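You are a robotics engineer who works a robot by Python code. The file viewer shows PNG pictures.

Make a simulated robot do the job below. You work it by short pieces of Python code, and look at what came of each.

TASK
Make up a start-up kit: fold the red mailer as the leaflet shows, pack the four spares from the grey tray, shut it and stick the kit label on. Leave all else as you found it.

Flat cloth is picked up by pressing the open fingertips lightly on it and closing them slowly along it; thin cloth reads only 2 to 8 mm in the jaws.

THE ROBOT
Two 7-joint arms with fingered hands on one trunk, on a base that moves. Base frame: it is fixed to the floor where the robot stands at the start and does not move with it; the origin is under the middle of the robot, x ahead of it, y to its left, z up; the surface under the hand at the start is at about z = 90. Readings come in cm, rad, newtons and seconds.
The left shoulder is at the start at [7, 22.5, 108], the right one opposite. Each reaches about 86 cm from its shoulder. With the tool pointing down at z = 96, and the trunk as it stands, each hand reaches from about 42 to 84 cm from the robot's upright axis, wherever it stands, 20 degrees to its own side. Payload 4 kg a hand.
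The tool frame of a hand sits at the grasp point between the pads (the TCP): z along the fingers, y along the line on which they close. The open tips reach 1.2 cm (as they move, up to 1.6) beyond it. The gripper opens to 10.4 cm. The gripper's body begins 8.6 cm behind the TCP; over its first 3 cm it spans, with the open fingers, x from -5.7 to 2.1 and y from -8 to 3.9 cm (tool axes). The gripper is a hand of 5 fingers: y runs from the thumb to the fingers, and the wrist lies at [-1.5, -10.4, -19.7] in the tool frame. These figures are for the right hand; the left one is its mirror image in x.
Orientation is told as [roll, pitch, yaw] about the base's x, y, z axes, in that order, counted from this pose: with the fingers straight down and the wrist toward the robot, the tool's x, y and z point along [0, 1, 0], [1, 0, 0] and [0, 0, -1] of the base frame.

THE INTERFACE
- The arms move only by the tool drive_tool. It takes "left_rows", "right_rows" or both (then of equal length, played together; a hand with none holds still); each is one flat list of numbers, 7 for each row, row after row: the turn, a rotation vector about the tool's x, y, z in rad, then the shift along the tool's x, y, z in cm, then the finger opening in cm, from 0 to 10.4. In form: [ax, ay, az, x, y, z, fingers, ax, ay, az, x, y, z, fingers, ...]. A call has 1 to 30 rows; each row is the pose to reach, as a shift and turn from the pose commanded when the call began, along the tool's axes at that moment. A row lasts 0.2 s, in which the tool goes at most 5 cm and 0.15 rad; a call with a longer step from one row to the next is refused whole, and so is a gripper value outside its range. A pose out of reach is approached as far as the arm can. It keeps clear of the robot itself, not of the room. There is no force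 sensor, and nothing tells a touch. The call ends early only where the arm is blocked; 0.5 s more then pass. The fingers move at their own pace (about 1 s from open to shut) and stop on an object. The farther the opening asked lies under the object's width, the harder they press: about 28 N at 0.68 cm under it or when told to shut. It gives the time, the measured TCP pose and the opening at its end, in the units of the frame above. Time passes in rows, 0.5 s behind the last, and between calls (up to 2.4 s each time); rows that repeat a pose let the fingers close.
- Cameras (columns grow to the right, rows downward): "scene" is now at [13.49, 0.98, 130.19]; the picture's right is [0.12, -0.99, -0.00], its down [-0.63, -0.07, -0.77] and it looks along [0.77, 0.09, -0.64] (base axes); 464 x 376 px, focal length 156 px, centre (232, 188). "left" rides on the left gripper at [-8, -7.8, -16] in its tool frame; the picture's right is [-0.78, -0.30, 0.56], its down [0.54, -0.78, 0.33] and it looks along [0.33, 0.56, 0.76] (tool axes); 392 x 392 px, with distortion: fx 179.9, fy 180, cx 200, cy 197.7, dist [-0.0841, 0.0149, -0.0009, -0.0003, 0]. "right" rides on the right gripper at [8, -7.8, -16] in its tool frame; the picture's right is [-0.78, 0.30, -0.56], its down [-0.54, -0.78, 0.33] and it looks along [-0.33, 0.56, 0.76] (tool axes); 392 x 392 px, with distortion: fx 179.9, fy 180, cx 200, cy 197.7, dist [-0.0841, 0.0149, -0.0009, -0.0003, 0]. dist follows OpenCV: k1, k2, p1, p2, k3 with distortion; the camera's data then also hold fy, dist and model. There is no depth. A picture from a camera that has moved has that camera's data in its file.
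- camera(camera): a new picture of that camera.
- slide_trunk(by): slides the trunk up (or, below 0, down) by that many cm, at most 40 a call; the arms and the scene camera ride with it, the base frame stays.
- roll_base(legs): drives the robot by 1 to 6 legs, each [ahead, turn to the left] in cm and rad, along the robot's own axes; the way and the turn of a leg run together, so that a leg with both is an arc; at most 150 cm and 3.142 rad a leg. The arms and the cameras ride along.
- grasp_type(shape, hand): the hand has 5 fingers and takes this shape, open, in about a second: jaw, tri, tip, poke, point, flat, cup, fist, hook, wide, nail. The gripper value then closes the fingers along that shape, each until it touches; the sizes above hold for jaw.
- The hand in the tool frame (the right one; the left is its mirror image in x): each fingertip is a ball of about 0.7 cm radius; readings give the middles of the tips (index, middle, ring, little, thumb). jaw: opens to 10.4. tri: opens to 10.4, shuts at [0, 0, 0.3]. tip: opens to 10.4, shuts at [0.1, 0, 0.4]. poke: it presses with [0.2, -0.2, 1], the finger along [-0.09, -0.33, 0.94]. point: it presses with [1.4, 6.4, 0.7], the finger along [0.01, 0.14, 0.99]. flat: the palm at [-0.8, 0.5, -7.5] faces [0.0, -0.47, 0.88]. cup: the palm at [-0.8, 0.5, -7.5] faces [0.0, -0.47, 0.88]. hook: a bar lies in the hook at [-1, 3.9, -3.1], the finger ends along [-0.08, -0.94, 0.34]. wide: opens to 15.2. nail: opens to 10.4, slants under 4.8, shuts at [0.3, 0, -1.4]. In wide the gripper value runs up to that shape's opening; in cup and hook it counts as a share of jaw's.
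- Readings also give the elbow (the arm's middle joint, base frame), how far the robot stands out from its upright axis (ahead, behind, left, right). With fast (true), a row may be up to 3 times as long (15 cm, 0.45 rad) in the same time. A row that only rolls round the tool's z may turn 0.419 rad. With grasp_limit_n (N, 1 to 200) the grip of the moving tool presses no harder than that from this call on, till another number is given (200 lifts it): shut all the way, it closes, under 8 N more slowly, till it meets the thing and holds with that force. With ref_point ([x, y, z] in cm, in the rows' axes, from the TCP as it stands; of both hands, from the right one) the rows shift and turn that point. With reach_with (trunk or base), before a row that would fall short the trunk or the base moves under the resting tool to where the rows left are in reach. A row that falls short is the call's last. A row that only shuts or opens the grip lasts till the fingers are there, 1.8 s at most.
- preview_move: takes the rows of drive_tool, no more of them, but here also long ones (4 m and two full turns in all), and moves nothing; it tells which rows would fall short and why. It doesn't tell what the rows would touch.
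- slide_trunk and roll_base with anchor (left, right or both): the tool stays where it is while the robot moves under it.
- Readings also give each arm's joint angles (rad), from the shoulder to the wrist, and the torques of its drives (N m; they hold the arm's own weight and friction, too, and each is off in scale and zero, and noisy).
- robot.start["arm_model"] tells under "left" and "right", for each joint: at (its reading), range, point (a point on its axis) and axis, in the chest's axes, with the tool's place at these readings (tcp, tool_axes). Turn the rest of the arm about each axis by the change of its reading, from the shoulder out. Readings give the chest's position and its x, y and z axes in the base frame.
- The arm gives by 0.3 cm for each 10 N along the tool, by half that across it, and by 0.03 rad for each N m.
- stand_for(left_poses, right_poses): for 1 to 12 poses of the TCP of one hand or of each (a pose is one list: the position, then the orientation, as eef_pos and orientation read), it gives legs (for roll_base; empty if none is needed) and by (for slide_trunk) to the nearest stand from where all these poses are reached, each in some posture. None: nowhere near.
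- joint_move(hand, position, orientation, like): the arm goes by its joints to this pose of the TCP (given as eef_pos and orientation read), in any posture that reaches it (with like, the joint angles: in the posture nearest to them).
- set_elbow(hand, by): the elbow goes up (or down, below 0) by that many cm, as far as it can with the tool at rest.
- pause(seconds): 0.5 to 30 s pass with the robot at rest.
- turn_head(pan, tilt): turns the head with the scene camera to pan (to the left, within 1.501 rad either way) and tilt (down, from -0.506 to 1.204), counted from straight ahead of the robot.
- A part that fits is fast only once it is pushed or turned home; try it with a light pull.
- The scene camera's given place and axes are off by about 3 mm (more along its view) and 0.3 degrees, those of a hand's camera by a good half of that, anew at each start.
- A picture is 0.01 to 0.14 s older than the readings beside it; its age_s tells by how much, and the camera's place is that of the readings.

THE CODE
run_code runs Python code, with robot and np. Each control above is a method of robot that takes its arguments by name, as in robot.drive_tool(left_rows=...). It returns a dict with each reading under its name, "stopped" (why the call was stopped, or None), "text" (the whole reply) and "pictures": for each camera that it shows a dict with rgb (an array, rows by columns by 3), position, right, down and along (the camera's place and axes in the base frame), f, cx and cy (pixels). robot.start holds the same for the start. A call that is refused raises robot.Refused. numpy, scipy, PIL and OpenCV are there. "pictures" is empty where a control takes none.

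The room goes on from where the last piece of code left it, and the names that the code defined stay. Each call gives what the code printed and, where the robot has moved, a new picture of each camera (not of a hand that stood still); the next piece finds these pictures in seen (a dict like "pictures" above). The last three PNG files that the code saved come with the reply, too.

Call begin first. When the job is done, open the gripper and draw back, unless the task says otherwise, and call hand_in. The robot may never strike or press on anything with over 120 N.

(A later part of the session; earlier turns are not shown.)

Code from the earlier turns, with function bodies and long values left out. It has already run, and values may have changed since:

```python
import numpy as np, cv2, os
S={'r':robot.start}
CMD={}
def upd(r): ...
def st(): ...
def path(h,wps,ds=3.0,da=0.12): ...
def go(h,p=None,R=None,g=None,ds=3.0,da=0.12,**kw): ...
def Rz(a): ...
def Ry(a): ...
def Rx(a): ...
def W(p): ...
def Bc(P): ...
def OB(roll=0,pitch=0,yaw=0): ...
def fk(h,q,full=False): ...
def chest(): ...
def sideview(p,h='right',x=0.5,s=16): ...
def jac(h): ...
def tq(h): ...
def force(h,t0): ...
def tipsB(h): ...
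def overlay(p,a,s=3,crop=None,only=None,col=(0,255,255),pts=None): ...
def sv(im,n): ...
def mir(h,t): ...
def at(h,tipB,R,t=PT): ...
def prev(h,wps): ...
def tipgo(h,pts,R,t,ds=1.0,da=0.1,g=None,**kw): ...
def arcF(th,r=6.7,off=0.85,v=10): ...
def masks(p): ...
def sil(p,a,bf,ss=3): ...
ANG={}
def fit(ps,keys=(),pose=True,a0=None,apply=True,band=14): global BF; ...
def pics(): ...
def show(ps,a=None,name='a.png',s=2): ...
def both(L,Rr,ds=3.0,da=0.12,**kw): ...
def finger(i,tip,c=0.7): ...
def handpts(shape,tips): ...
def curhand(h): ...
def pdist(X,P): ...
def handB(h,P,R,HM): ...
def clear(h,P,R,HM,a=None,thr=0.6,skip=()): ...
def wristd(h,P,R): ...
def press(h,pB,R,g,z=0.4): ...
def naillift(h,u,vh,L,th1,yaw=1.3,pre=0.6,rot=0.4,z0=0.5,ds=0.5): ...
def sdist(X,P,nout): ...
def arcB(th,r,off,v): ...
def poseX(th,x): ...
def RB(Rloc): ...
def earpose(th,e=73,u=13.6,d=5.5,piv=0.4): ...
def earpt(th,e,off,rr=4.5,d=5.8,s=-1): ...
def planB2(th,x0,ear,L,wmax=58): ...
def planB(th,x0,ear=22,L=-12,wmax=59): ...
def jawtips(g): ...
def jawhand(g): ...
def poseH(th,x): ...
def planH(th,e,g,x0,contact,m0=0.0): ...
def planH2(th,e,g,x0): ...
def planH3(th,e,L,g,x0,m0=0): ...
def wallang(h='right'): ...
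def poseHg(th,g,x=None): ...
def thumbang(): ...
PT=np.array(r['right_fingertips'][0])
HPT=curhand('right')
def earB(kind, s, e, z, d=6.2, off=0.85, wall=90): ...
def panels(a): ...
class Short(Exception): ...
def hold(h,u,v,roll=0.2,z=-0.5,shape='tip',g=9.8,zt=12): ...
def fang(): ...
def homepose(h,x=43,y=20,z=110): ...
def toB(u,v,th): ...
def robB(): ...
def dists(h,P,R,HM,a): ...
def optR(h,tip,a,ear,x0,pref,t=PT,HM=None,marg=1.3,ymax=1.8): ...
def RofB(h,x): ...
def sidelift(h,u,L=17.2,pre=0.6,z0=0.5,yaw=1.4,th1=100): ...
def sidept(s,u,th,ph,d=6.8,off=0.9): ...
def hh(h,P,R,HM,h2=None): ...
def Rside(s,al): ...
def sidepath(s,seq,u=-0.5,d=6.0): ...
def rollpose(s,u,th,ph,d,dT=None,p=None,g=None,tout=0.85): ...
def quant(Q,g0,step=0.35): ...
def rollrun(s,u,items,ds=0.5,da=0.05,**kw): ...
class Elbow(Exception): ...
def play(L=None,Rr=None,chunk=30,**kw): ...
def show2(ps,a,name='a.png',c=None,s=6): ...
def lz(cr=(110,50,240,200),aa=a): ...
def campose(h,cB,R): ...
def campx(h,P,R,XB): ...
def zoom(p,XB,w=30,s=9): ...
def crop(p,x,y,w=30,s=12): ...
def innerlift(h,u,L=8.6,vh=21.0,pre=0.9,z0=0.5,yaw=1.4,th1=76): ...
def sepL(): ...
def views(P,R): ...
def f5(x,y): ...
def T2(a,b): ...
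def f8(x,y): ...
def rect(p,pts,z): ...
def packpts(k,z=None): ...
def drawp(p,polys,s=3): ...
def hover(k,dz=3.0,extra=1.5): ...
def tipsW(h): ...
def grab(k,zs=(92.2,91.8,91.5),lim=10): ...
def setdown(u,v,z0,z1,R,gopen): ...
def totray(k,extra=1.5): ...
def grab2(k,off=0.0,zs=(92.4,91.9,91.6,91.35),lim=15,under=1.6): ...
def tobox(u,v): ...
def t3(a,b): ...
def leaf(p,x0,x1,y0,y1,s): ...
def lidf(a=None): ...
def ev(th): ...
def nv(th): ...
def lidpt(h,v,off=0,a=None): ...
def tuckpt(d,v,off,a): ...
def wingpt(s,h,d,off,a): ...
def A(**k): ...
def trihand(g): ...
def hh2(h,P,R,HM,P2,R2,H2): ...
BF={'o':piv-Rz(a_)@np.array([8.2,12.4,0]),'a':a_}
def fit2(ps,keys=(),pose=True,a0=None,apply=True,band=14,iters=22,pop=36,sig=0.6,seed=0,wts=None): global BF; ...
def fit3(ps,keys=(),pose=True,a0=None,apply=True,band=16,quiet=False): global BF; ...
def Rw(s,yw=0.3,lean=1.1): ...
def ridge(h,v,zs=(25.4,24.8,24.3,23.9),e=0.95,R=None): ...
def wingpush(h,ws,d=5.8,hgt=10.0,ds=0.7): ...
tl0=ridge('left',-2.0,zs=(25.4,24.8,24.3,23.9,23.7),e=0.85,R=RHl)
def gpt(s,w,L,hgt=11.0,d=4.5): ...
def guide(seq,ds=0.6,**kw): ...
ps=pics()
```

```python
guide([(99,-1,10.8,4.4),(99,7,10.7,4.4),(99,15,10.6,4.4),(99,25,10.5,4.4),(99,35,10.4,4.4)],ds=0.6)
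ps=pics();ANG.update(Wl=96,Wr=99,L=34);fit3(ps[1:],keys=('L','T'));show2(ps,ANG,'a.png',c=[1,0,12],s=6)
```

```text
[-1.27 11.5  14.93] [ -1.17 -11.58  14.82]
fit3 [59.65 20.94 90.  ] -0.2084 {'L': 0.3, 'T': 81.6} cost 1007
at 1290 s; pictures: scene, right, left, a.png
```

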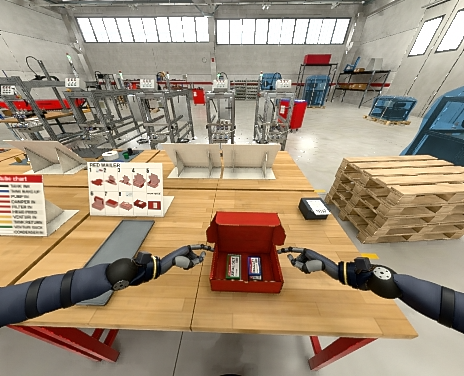

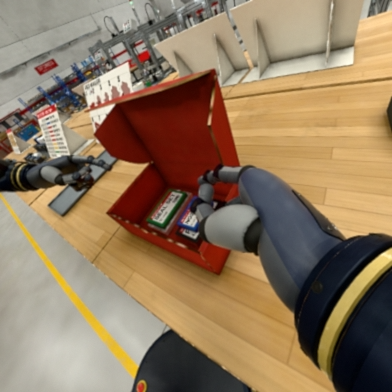

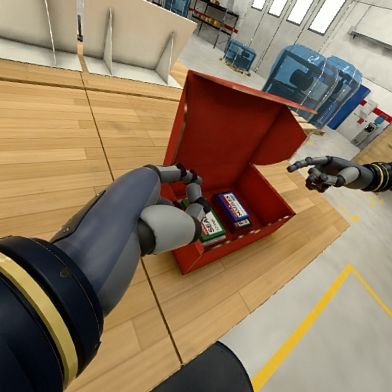

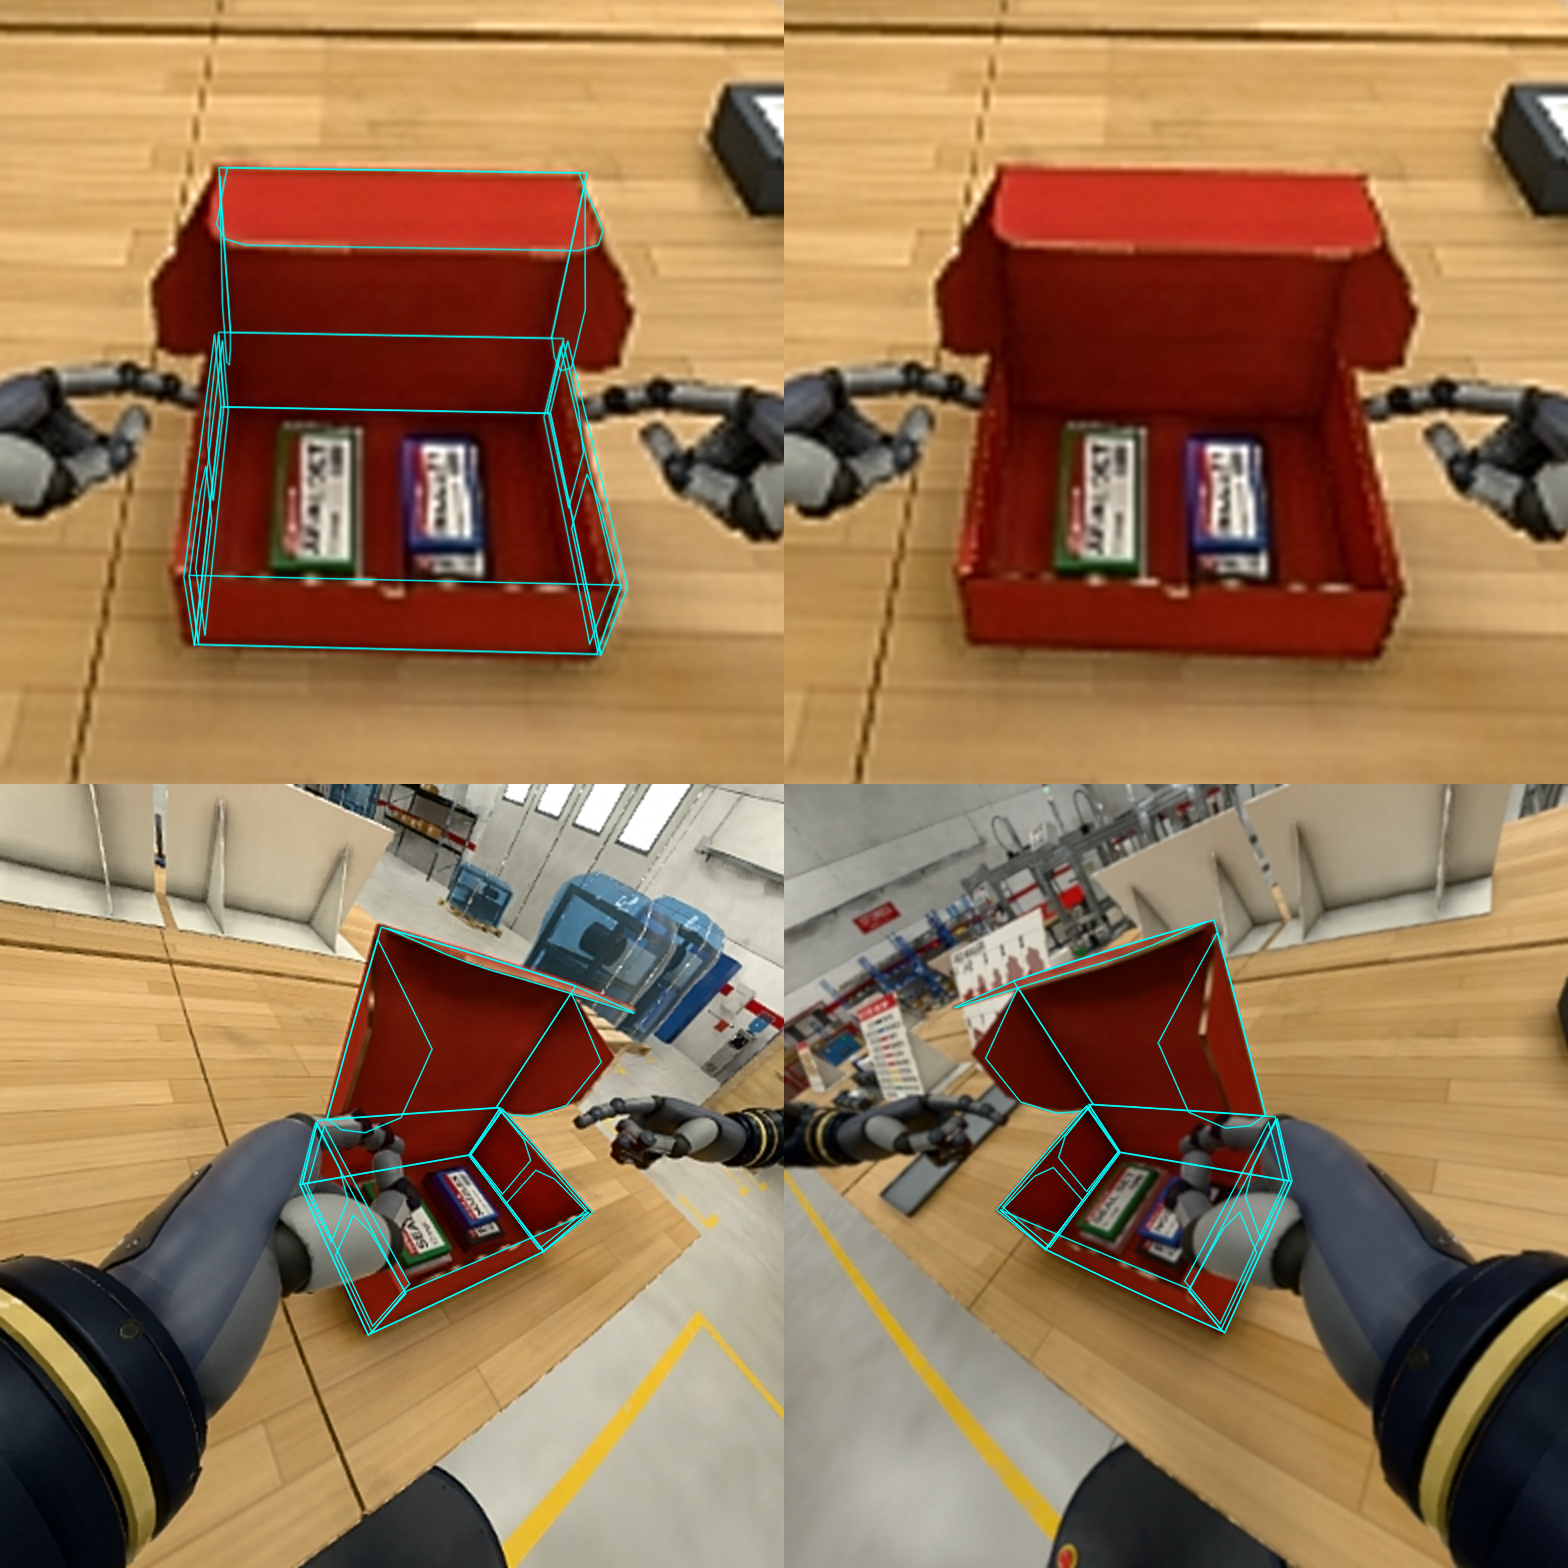

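```python
both([(at('left',[-2,22,20],Rw(1,0.2,1.0),PT),None,None)],[(at('right',[-2,-22,20],Rw(-1,0.2,1.0),PT),None,None)],chunk=8)
upd(robot.grasp_type(shape='tip',hand='left'));upd(robot.grasp_type(shape='tip',hand='right'))
CMD['left'][2]=10.4;CMD['right'][2]=10.4
both([(None,None,4.8)],[(None,None,4.8)]);play([list(CMD['left'])]*2,[list(CMD['right'])]*2)
TPS={h:np.array(S['r'][h+'_fingertips'])[[4,0]] for h in ('left','right')};print(TPS)
ANG.update(Wl=62,Wr=72,L=0,T=81)
def corner(h,L,w=97,spin=0.9,ht=11.3,hi=10.0,d=4.5,oi=0.85,dv=0):
    s=1 if h=='left' else -1;a=A(Wl=w,Wr=w,L=L);ta,tb=TPS[h];D=np.linalg.norm(tb-ta)
    Tt=wingpt(s,ht,d,0.9,a);Ti=lidpt(hi,0,oi,a);dd=(Ti-Tt)[[0,2]]
    Ti[1]=Tt[1]-s*np.sqrt(max(D*D-dd@dd,0.01));Tt=Tt+[0,s*dv,0];Ti=Ti+[0,s*dv,0]
    y=(Ti-Tt)/np.linalg.norm(Ti-Tt);dn=-ev(lidf(a)[1]);z0=dn-y*(dn@y);z0/=np.linalg.norm(z0);z1=np.cross(y,z0);z1*=-s*np.sign(z1[1])
    z=np.cos(spin)*z0+np.sin(spin)*z1;Rb=np.stack([np.cross(y,z),y,z],1)
    yt=(tb-ta)/D;zt=np.array([0,0,1.])-yt*yt[2];zt/=np.linalg.norm(zt);Rt=np.stack([np.cross(yt,zt),yt,zt],1)
    R=Rz(BF['a'])@Rb@Rt.T
    return W(Tt)-R@ta,R,Tt,Ti
HMc=curhand('left')
for L,sp in ((0,0.9),(25,0.9),(45,0.9),(56,0.9)):
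    P,R,Tt,Ti=corner('left',L,spin=sp)
    print(L,np.round(Tt,1),np.round(Ti,1),wristd('left',P,R),'wrist',np.round(Bc(P+R@[1.5,-10.4,-19.7]),0),clear('left',P,R,HMc,A(Wl=97,Wr=97,L=L),thr=1.2))
for h in ('left','right'): prev(h,[corner(h,L)[:2] for L in (0,25,56)])
ps=pics();fit3(ps[1:],keys=('L','T','Wl','Wr'));show2(ps,ANG,'a.png',c=[1,0,12],s=6)
```

```text
{'left': array([[-0.01, -3.14,  0.3 ],
       [ 0.06,  3.09,  0.46]]), 'right': array([[ 0.03, -3.22,  0.3 ],
       [-0.02,  3.05,  0.39]])}
0 [ 4.  11.5 20.1] [ 9.4  8.8 18.6] 48.9 wrist [ 7. 29. 32.] L/idxD:0.1 Wl/thD:0.1 L/midM:0.6 Wl/midM:0.6 L/midD:0.7 Wl/midD:0.7
25 [-0.4 11.5 17.2] [ 5.1  8.8 18.2] 39.8 wrist [-3. 29. 30.] L/idxD:0.1 Wl/thD:0.1 L/midM:0.6 Wl/midM:0.6 L/midD:0.7 Wl/midD:0.7
45 [-2.8 11.5 13.7] [ 2.   8.8 16.5] 35.5 wrist [-9. 29. 25.] L/idxD:0.1 Wl/thD:0.1 L/midM:0.6 Wl/midM:0.6 L/midD:0.7 Wl/midD:0.7
56 [-3.6 11.5 11.5] [ 0.6  8.8 15.1] 34.9 wrist [-12.  29.  21.] L/idxD:0.1 Wl/thD:0.1 L/midM:0.6 Wl/midM:0.6 L/midD:0.7 Wl/midD:0.7
every row is in reach
left fingertips at the last pose, as now bent (base frame): [[62.0, 29.3, 105.2], [60.3, 35.2, 106.4], [61.4, 36.7, 106.3], [62.2, 37.7, 106.4], [58.5, 32.9, 101.4]]
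every row is in reach
right fingertips at the last pose, as now bent (base frame): [[58.4, 12.3, 105.1], [54.5, 7.6, 106.5], [54.9, 5.9, 106.4], [55.3, 4.5, 106.4], [53.7, 10.3, 101.4]]
fit3 [59.72 21.11 90.  ] -0.2087 {'L': -0.2, 'T': 80.5, 'Wl': 60.5, 'Wr': 65.7} cost 562
at 1296 s; pictures: scene, right, left, a.png
```

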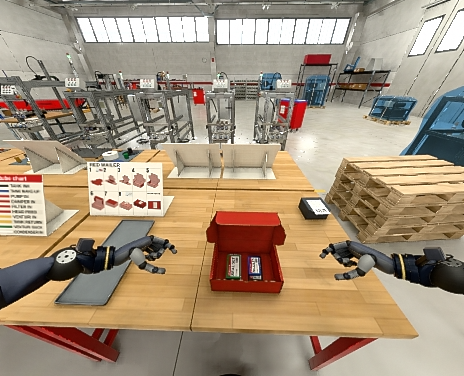

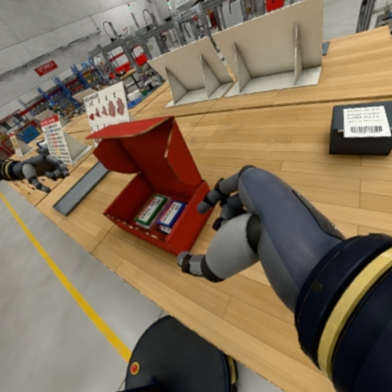

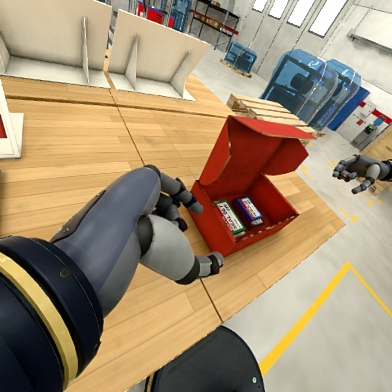

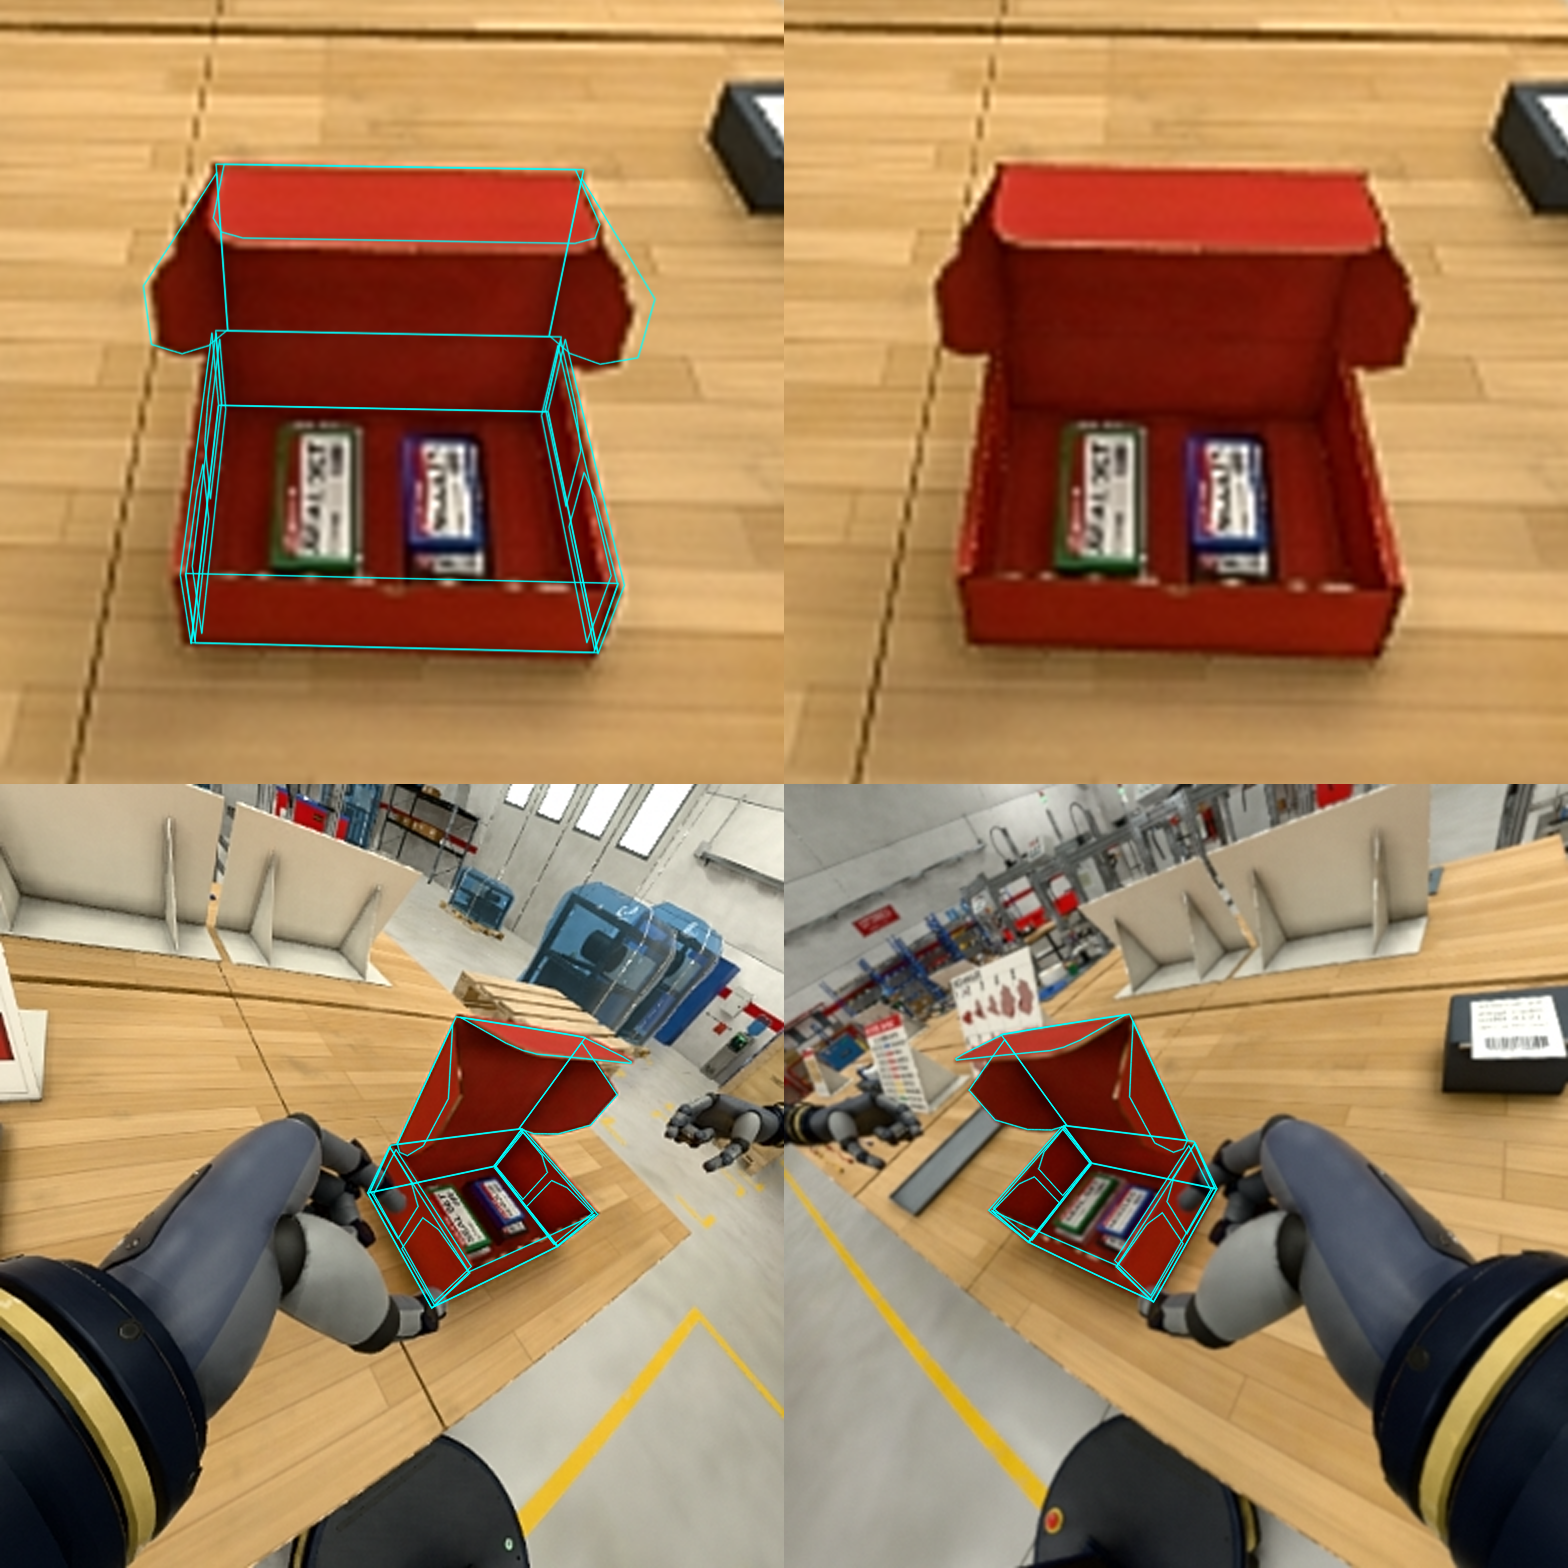

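```python
def cgo(seq,ds=0.6,da=0.08,**kw):
    Q={h:path(h,[corner(h,**q)[:2] for q in seq],ds,da) for h in ('left','right')}
    play(Q['left'],Q['right'],**kw)
    print({h:np.round(tipsB(h)[[4,0]],2).tolist() for h in Q},[S['r'][h+'_elbow'][2] for h in Q])
cgo([dict(L=-3,dv=10)],ds=2.5,da=0.1,chunk=8)
cgo([dict(L=-3,dv=4.5)],ds=1.5)
cgo([dict(L=-2,dv=0)],ds=0.6)
tl0=tq('left');tr0=tq('right')
ps=pics();ANG.update(Wl=96,Wr=97);fit3(ps[1:],keys=('L','T'));show2(ps,ANG,'a.png',c=[1,0,14],s=6)
```

```text
{'left': [[4.6, 21.49, 20.25], [9.92, 18.73, 18.53]], 'right': [[4.71, -21.44, 19.9], [10.02, -18.58, 18.17]]} [123.88, 125.04]
{'left': [[4.55, 15.92, 20.04], [9.86, 13.16, 18.32]], 'right': [[4.4, -16.21, 20.2], [9.71, -13.35, 18.47]]} [123.66, 125.08]
{'left': [[4.27, 11.69, 20.16], [9.76, 8.79, 18.56]], 'right': [[4.35, -11.75, 20.03], [9.75, -8.72, 18.46]]} [123.78, 124.99]
fit3 [59.55 20.77 90.  ] -0.2249 {'L': -0.2, 'T': 77.6} cost 696
at 1303 s; pictures: scene, right, left, a.png
```

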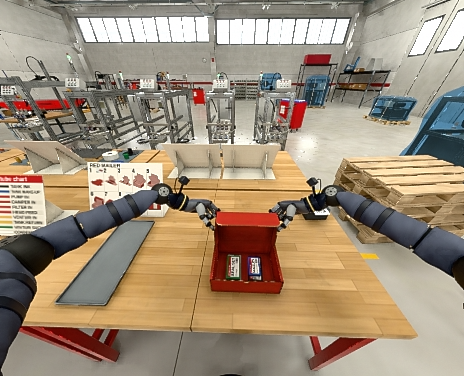

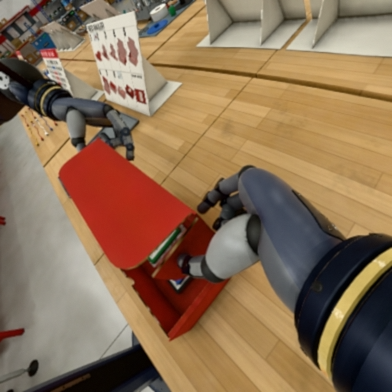

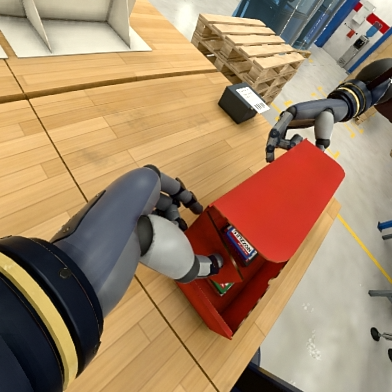

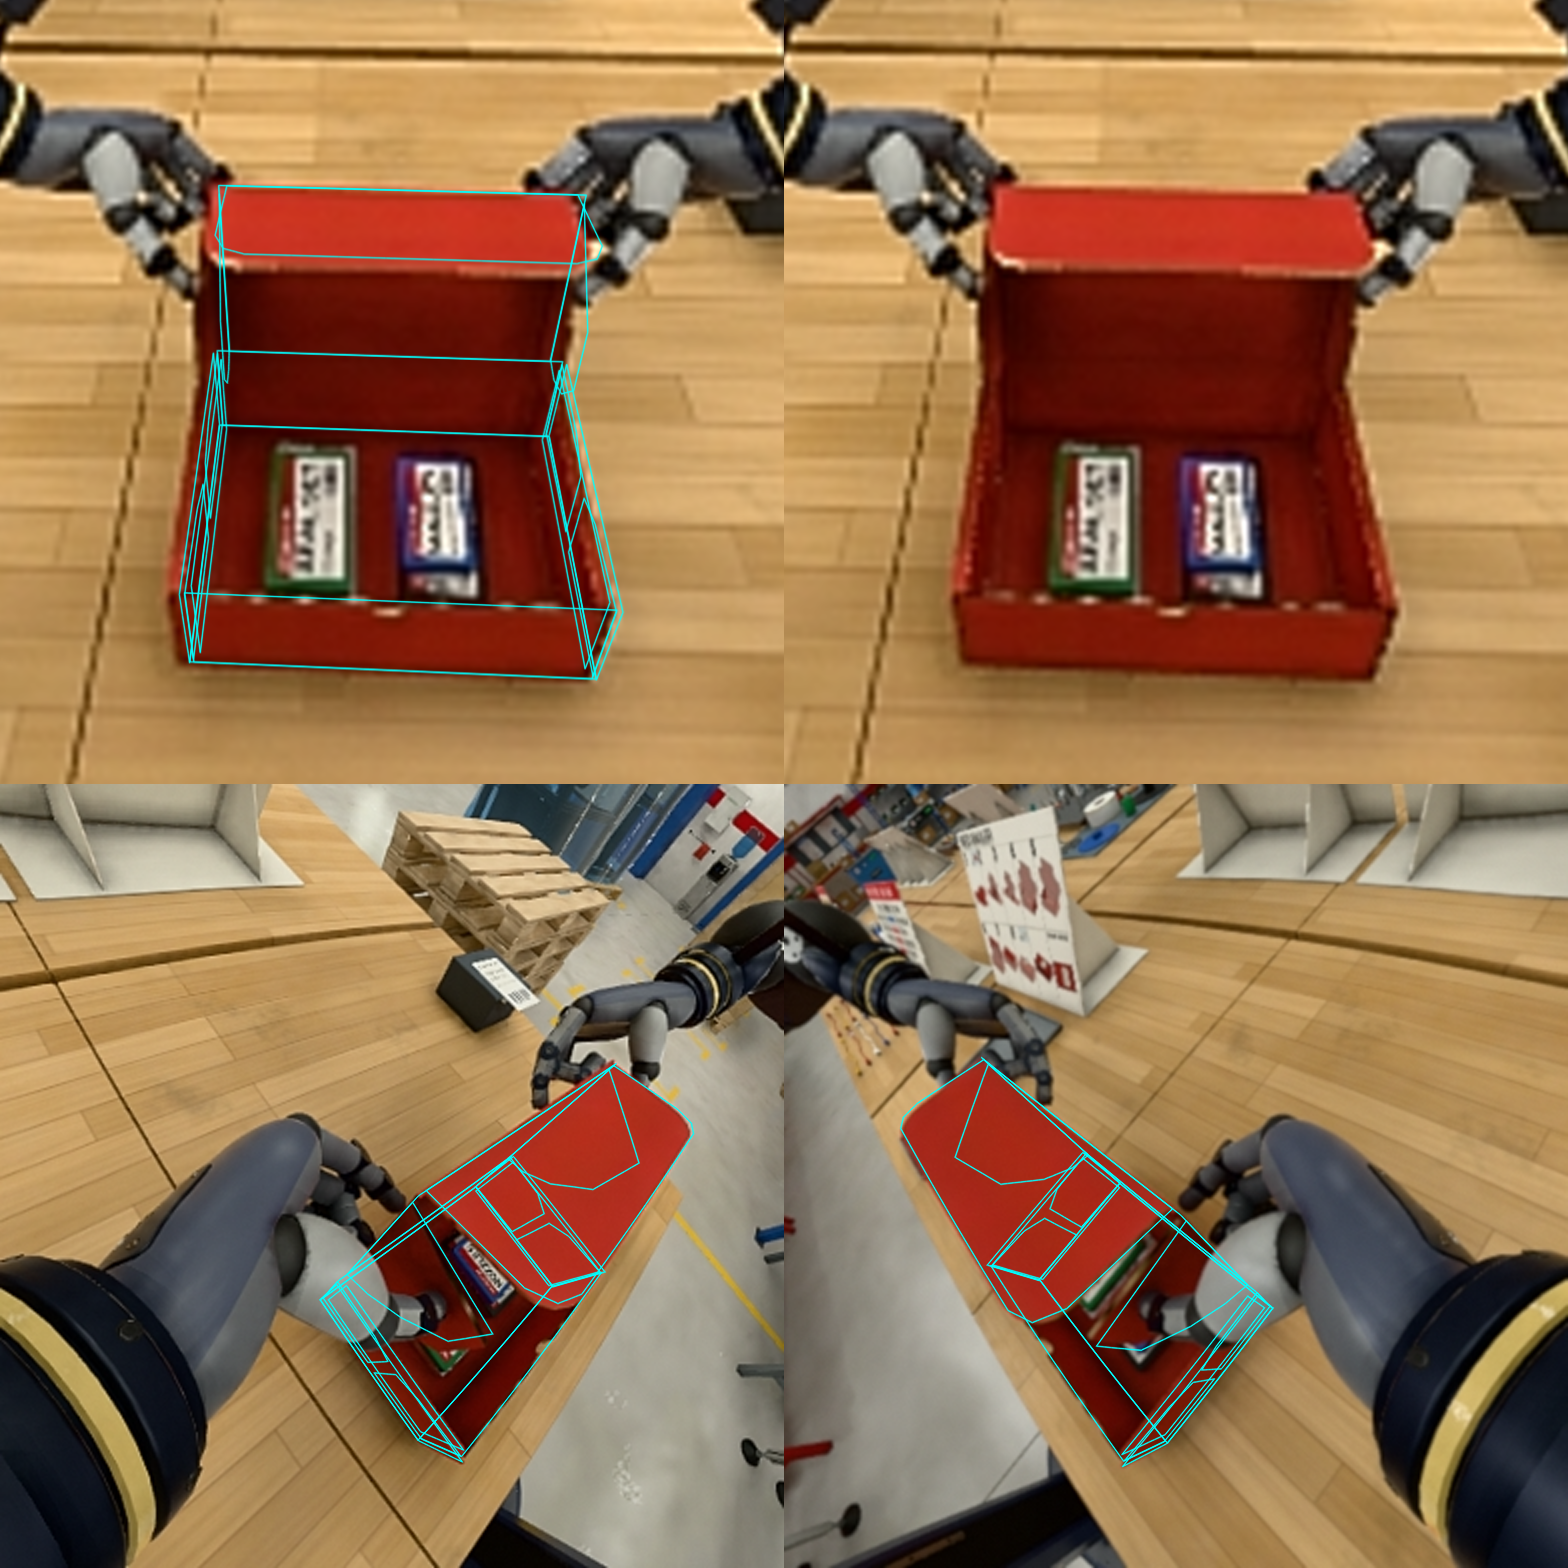

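```python
BF={'o':np.array([59.62,20.6,90.]),'a':-0.214}
cgo([dict(L=-1,dv=-0.05),dict(L=6,dv=-0.05,ht=11.1,hi=9.8),dict(L=12,dv=-0.05,ht=11.0,hi=9.7),dict(L=18,dv=-0.05,ht=10.9,hi=9.6)],ds=0.5)
print(np.round(force('left',tl0),1),np.round(force('right',tr0),1))
ps=pics();ANG.update(Wl=96,Wr=97,L=17);fit3(ps[1:],keys=('L','T'),apply=False);show2(ps,ANG,'a.png',c=[1,0,14],s=6)
```

```text
{'left': [[0.79, 11.63, 18.01], [6.35, 8.59, 18.4]], 'right': [[0.85, -11.59, 17.93], [6.39, -8.67, 18.23]]} [123.52, 124.59]
[0.1 0.4 2.8] [0.4 0.9 3.6]
fit3 [59.55 20.71 90.  ] -0.2173 {'L': 14.6, 'T': 74.7} cost 934
at 1306 s; pictures: scene, right, left, a.png
```

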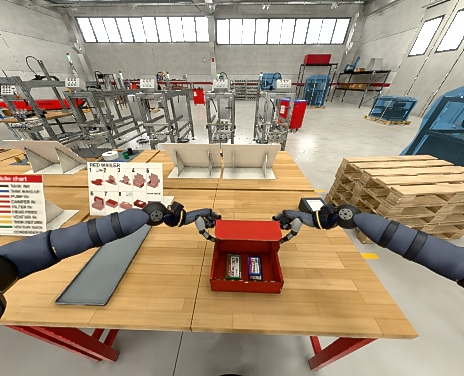

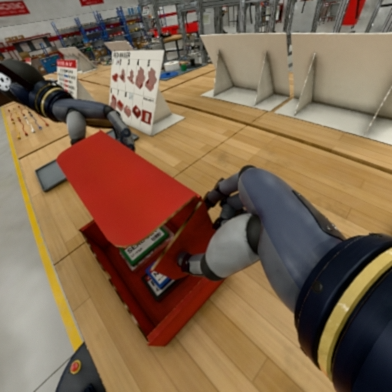

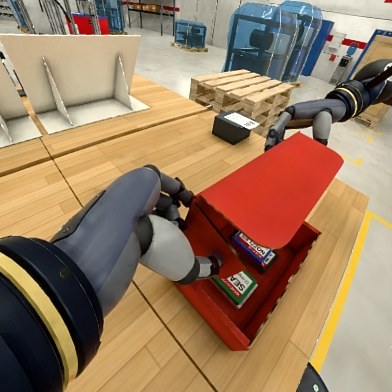

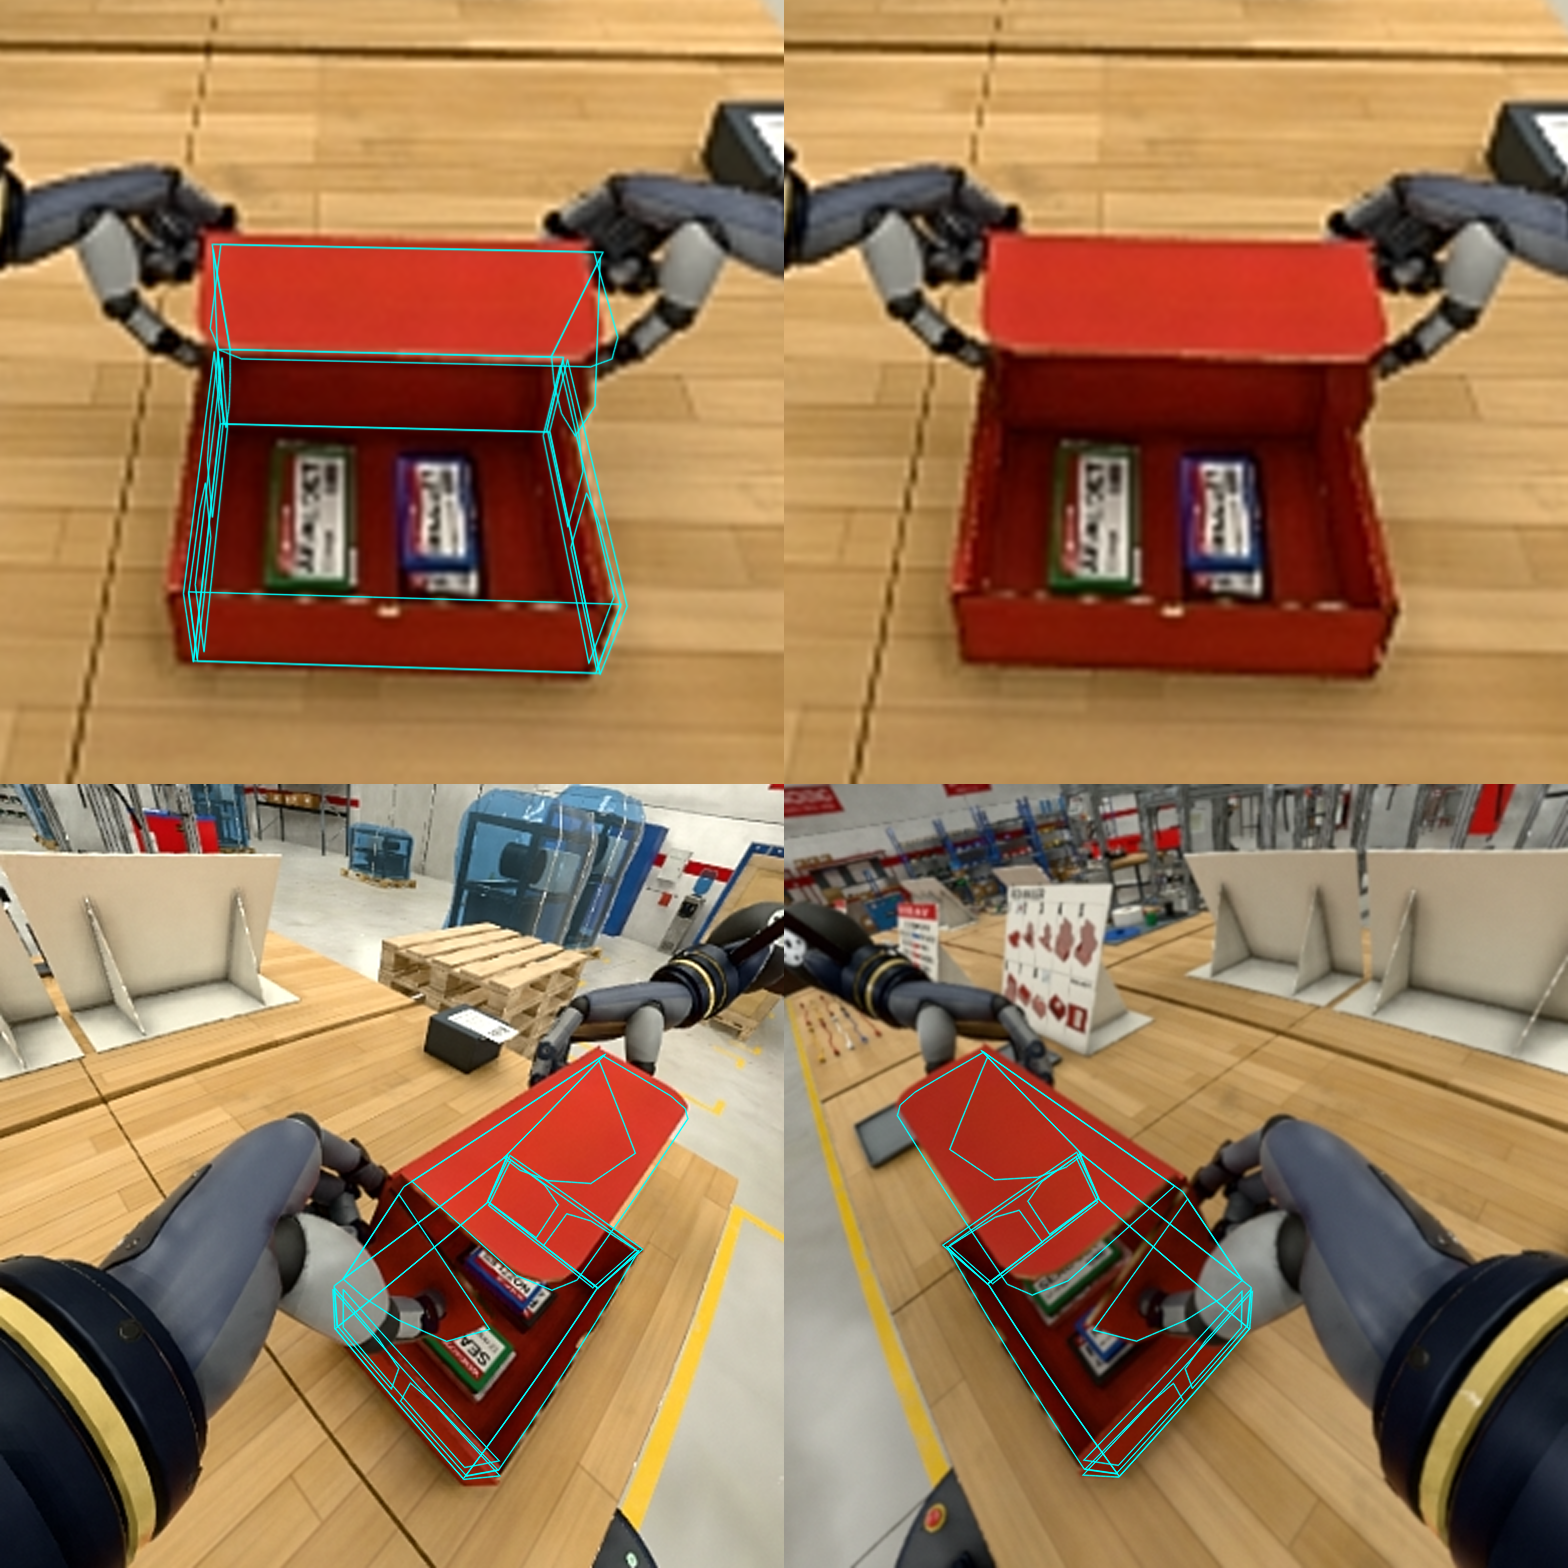

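```python
cgo([dict(L=L,dv=-0.1,ht=10.8,hi=9.5) for L in (25,32,38)],ds=0.5)
print(np.round(force('left',tl0),1),np.round(force('right',tr0),1))
ps=pics();ANG.update(L=35,T=78);fit3(ps[1:],keys=('L','T'),apply=False);show2(ps,ANG,'a.png',c=[1,0,12],s=6)
```

```text
{'left': [[-1.74, 11.5, 14.68], [3.37, 8.64, 16.9]], 'right': [[-1.85, -11.6, 14.58], [3.27, -8.68, 16.74]]} [121.48, 124.21]
[ 5.6 -5.6  2.3] [9.7 4.6 3.3]
fit3 [59.1  20.77 90.  ] -0.2245 {'L': 32.2, 'T': 75.6} cost 531
at 1309 s; pictures: scene, right, left, a.png
```

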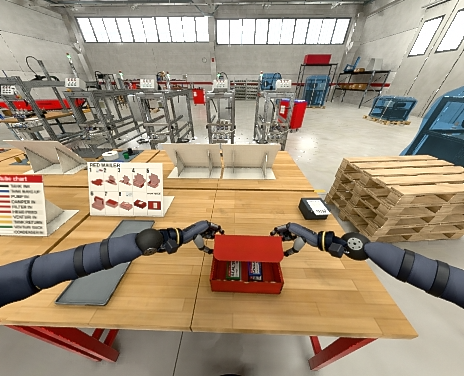

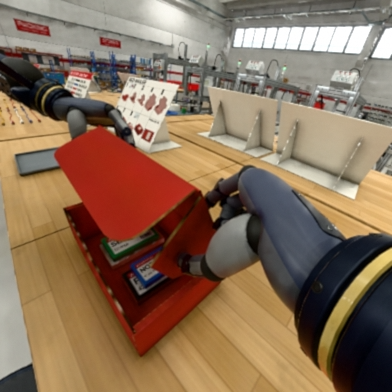

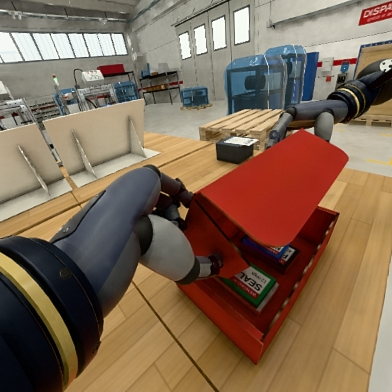

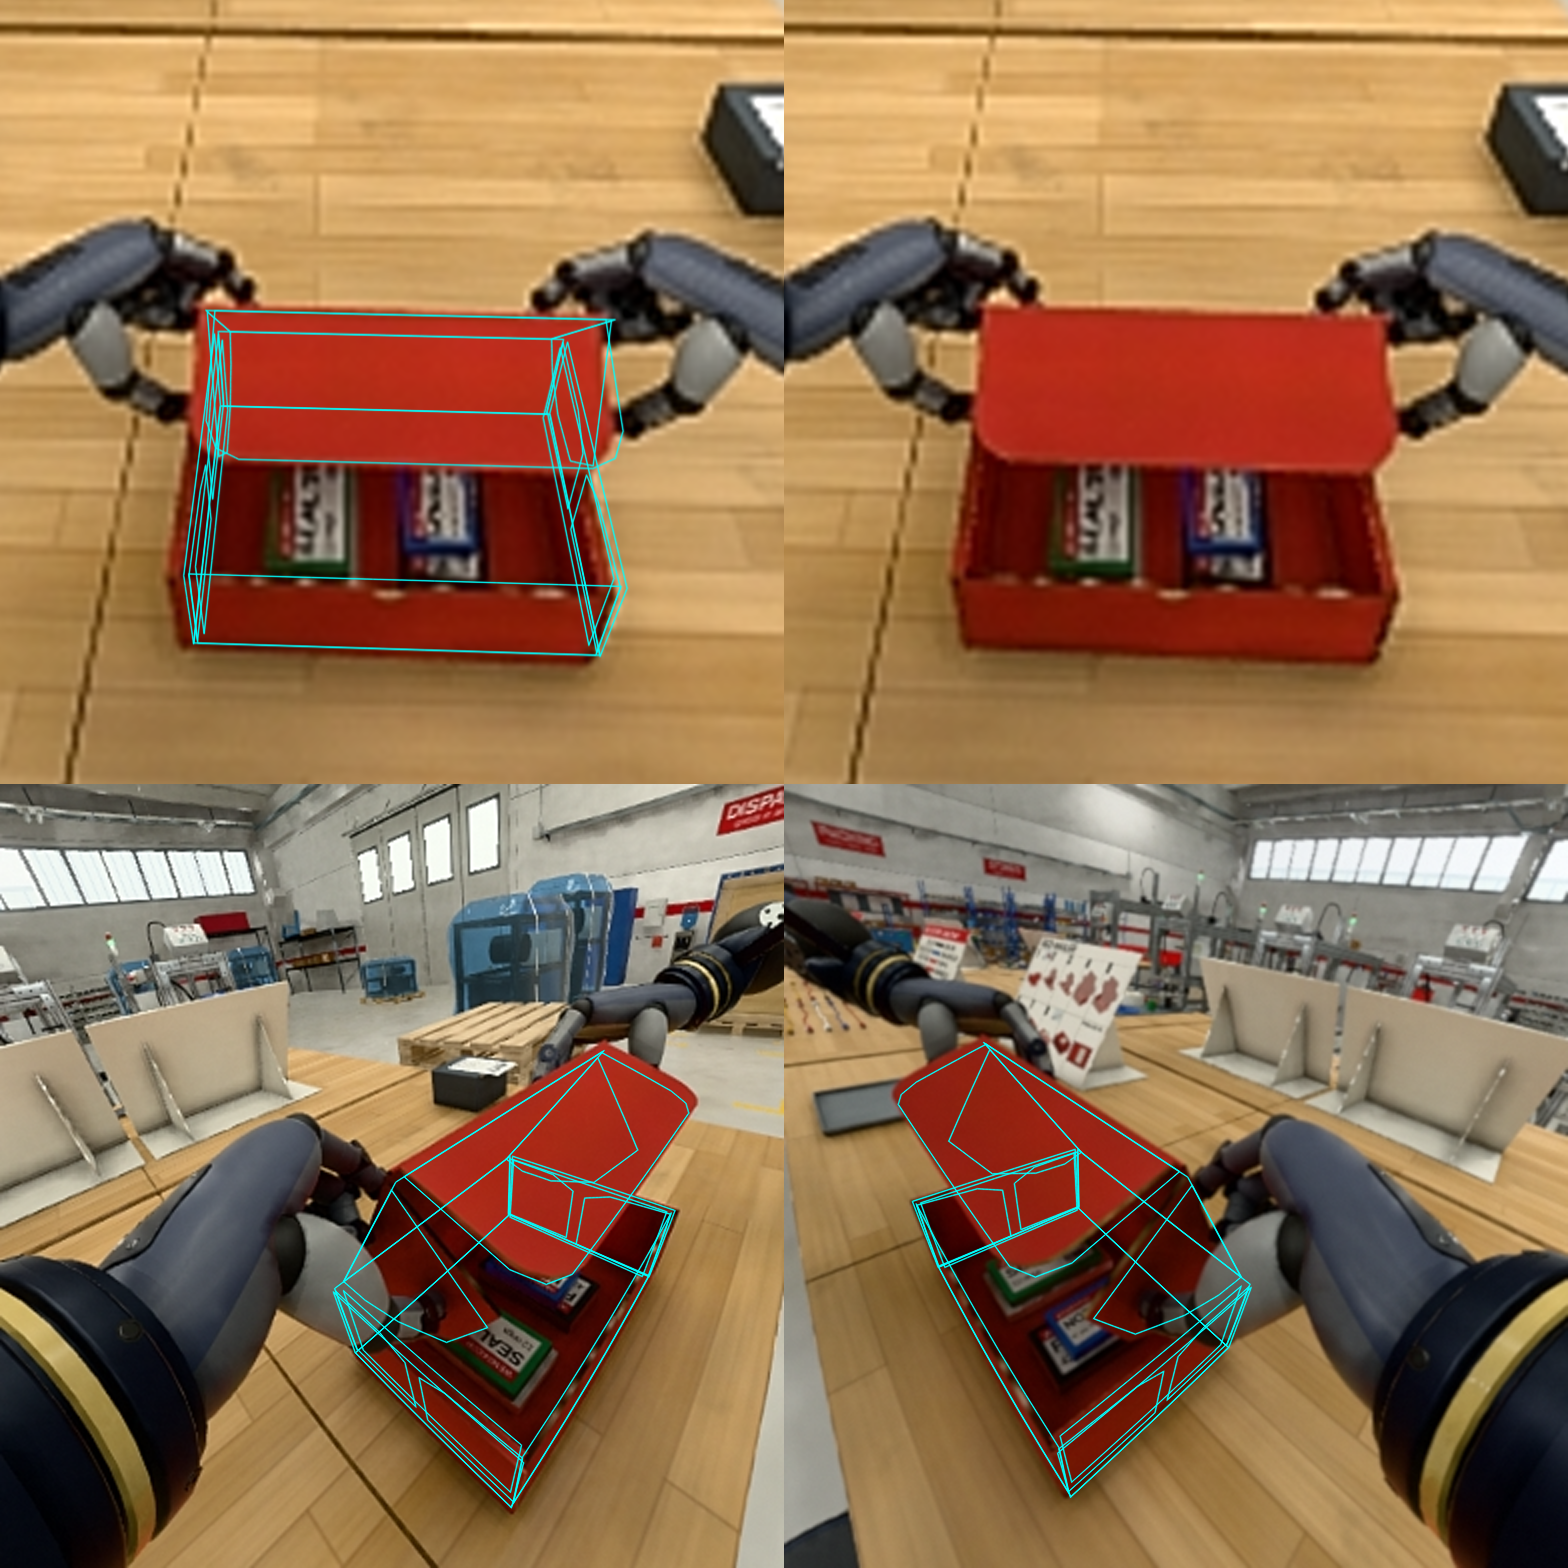

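```python
cgo([dict(L=L,dv=-0.05,ht=11.0,hi=9.7) for L in (44,51,57)],ds=0.5,chunk=6)
ps=pics();ANG.update(L=54,T=78);fit3(ps[1:],keys=('L','T'),apply=False);show2(ps,ANG,'a.png',c=[1,0,10],s=6)
```

```text
{'left': [[-3.45, 11.55, 11.16], [0.8, 8.67, 14.98]], 'right': [[-3.49, -11.59, 11.04], [0.7, -8.67, 14.88]]} [114.04, 117.74]
fit3 [58.96 20.89 90.  ] -0.2308 {'L': 51.4, 'T': 74.4} cost 420
at 1311 s; pictures: scene, right, left, a.png
```

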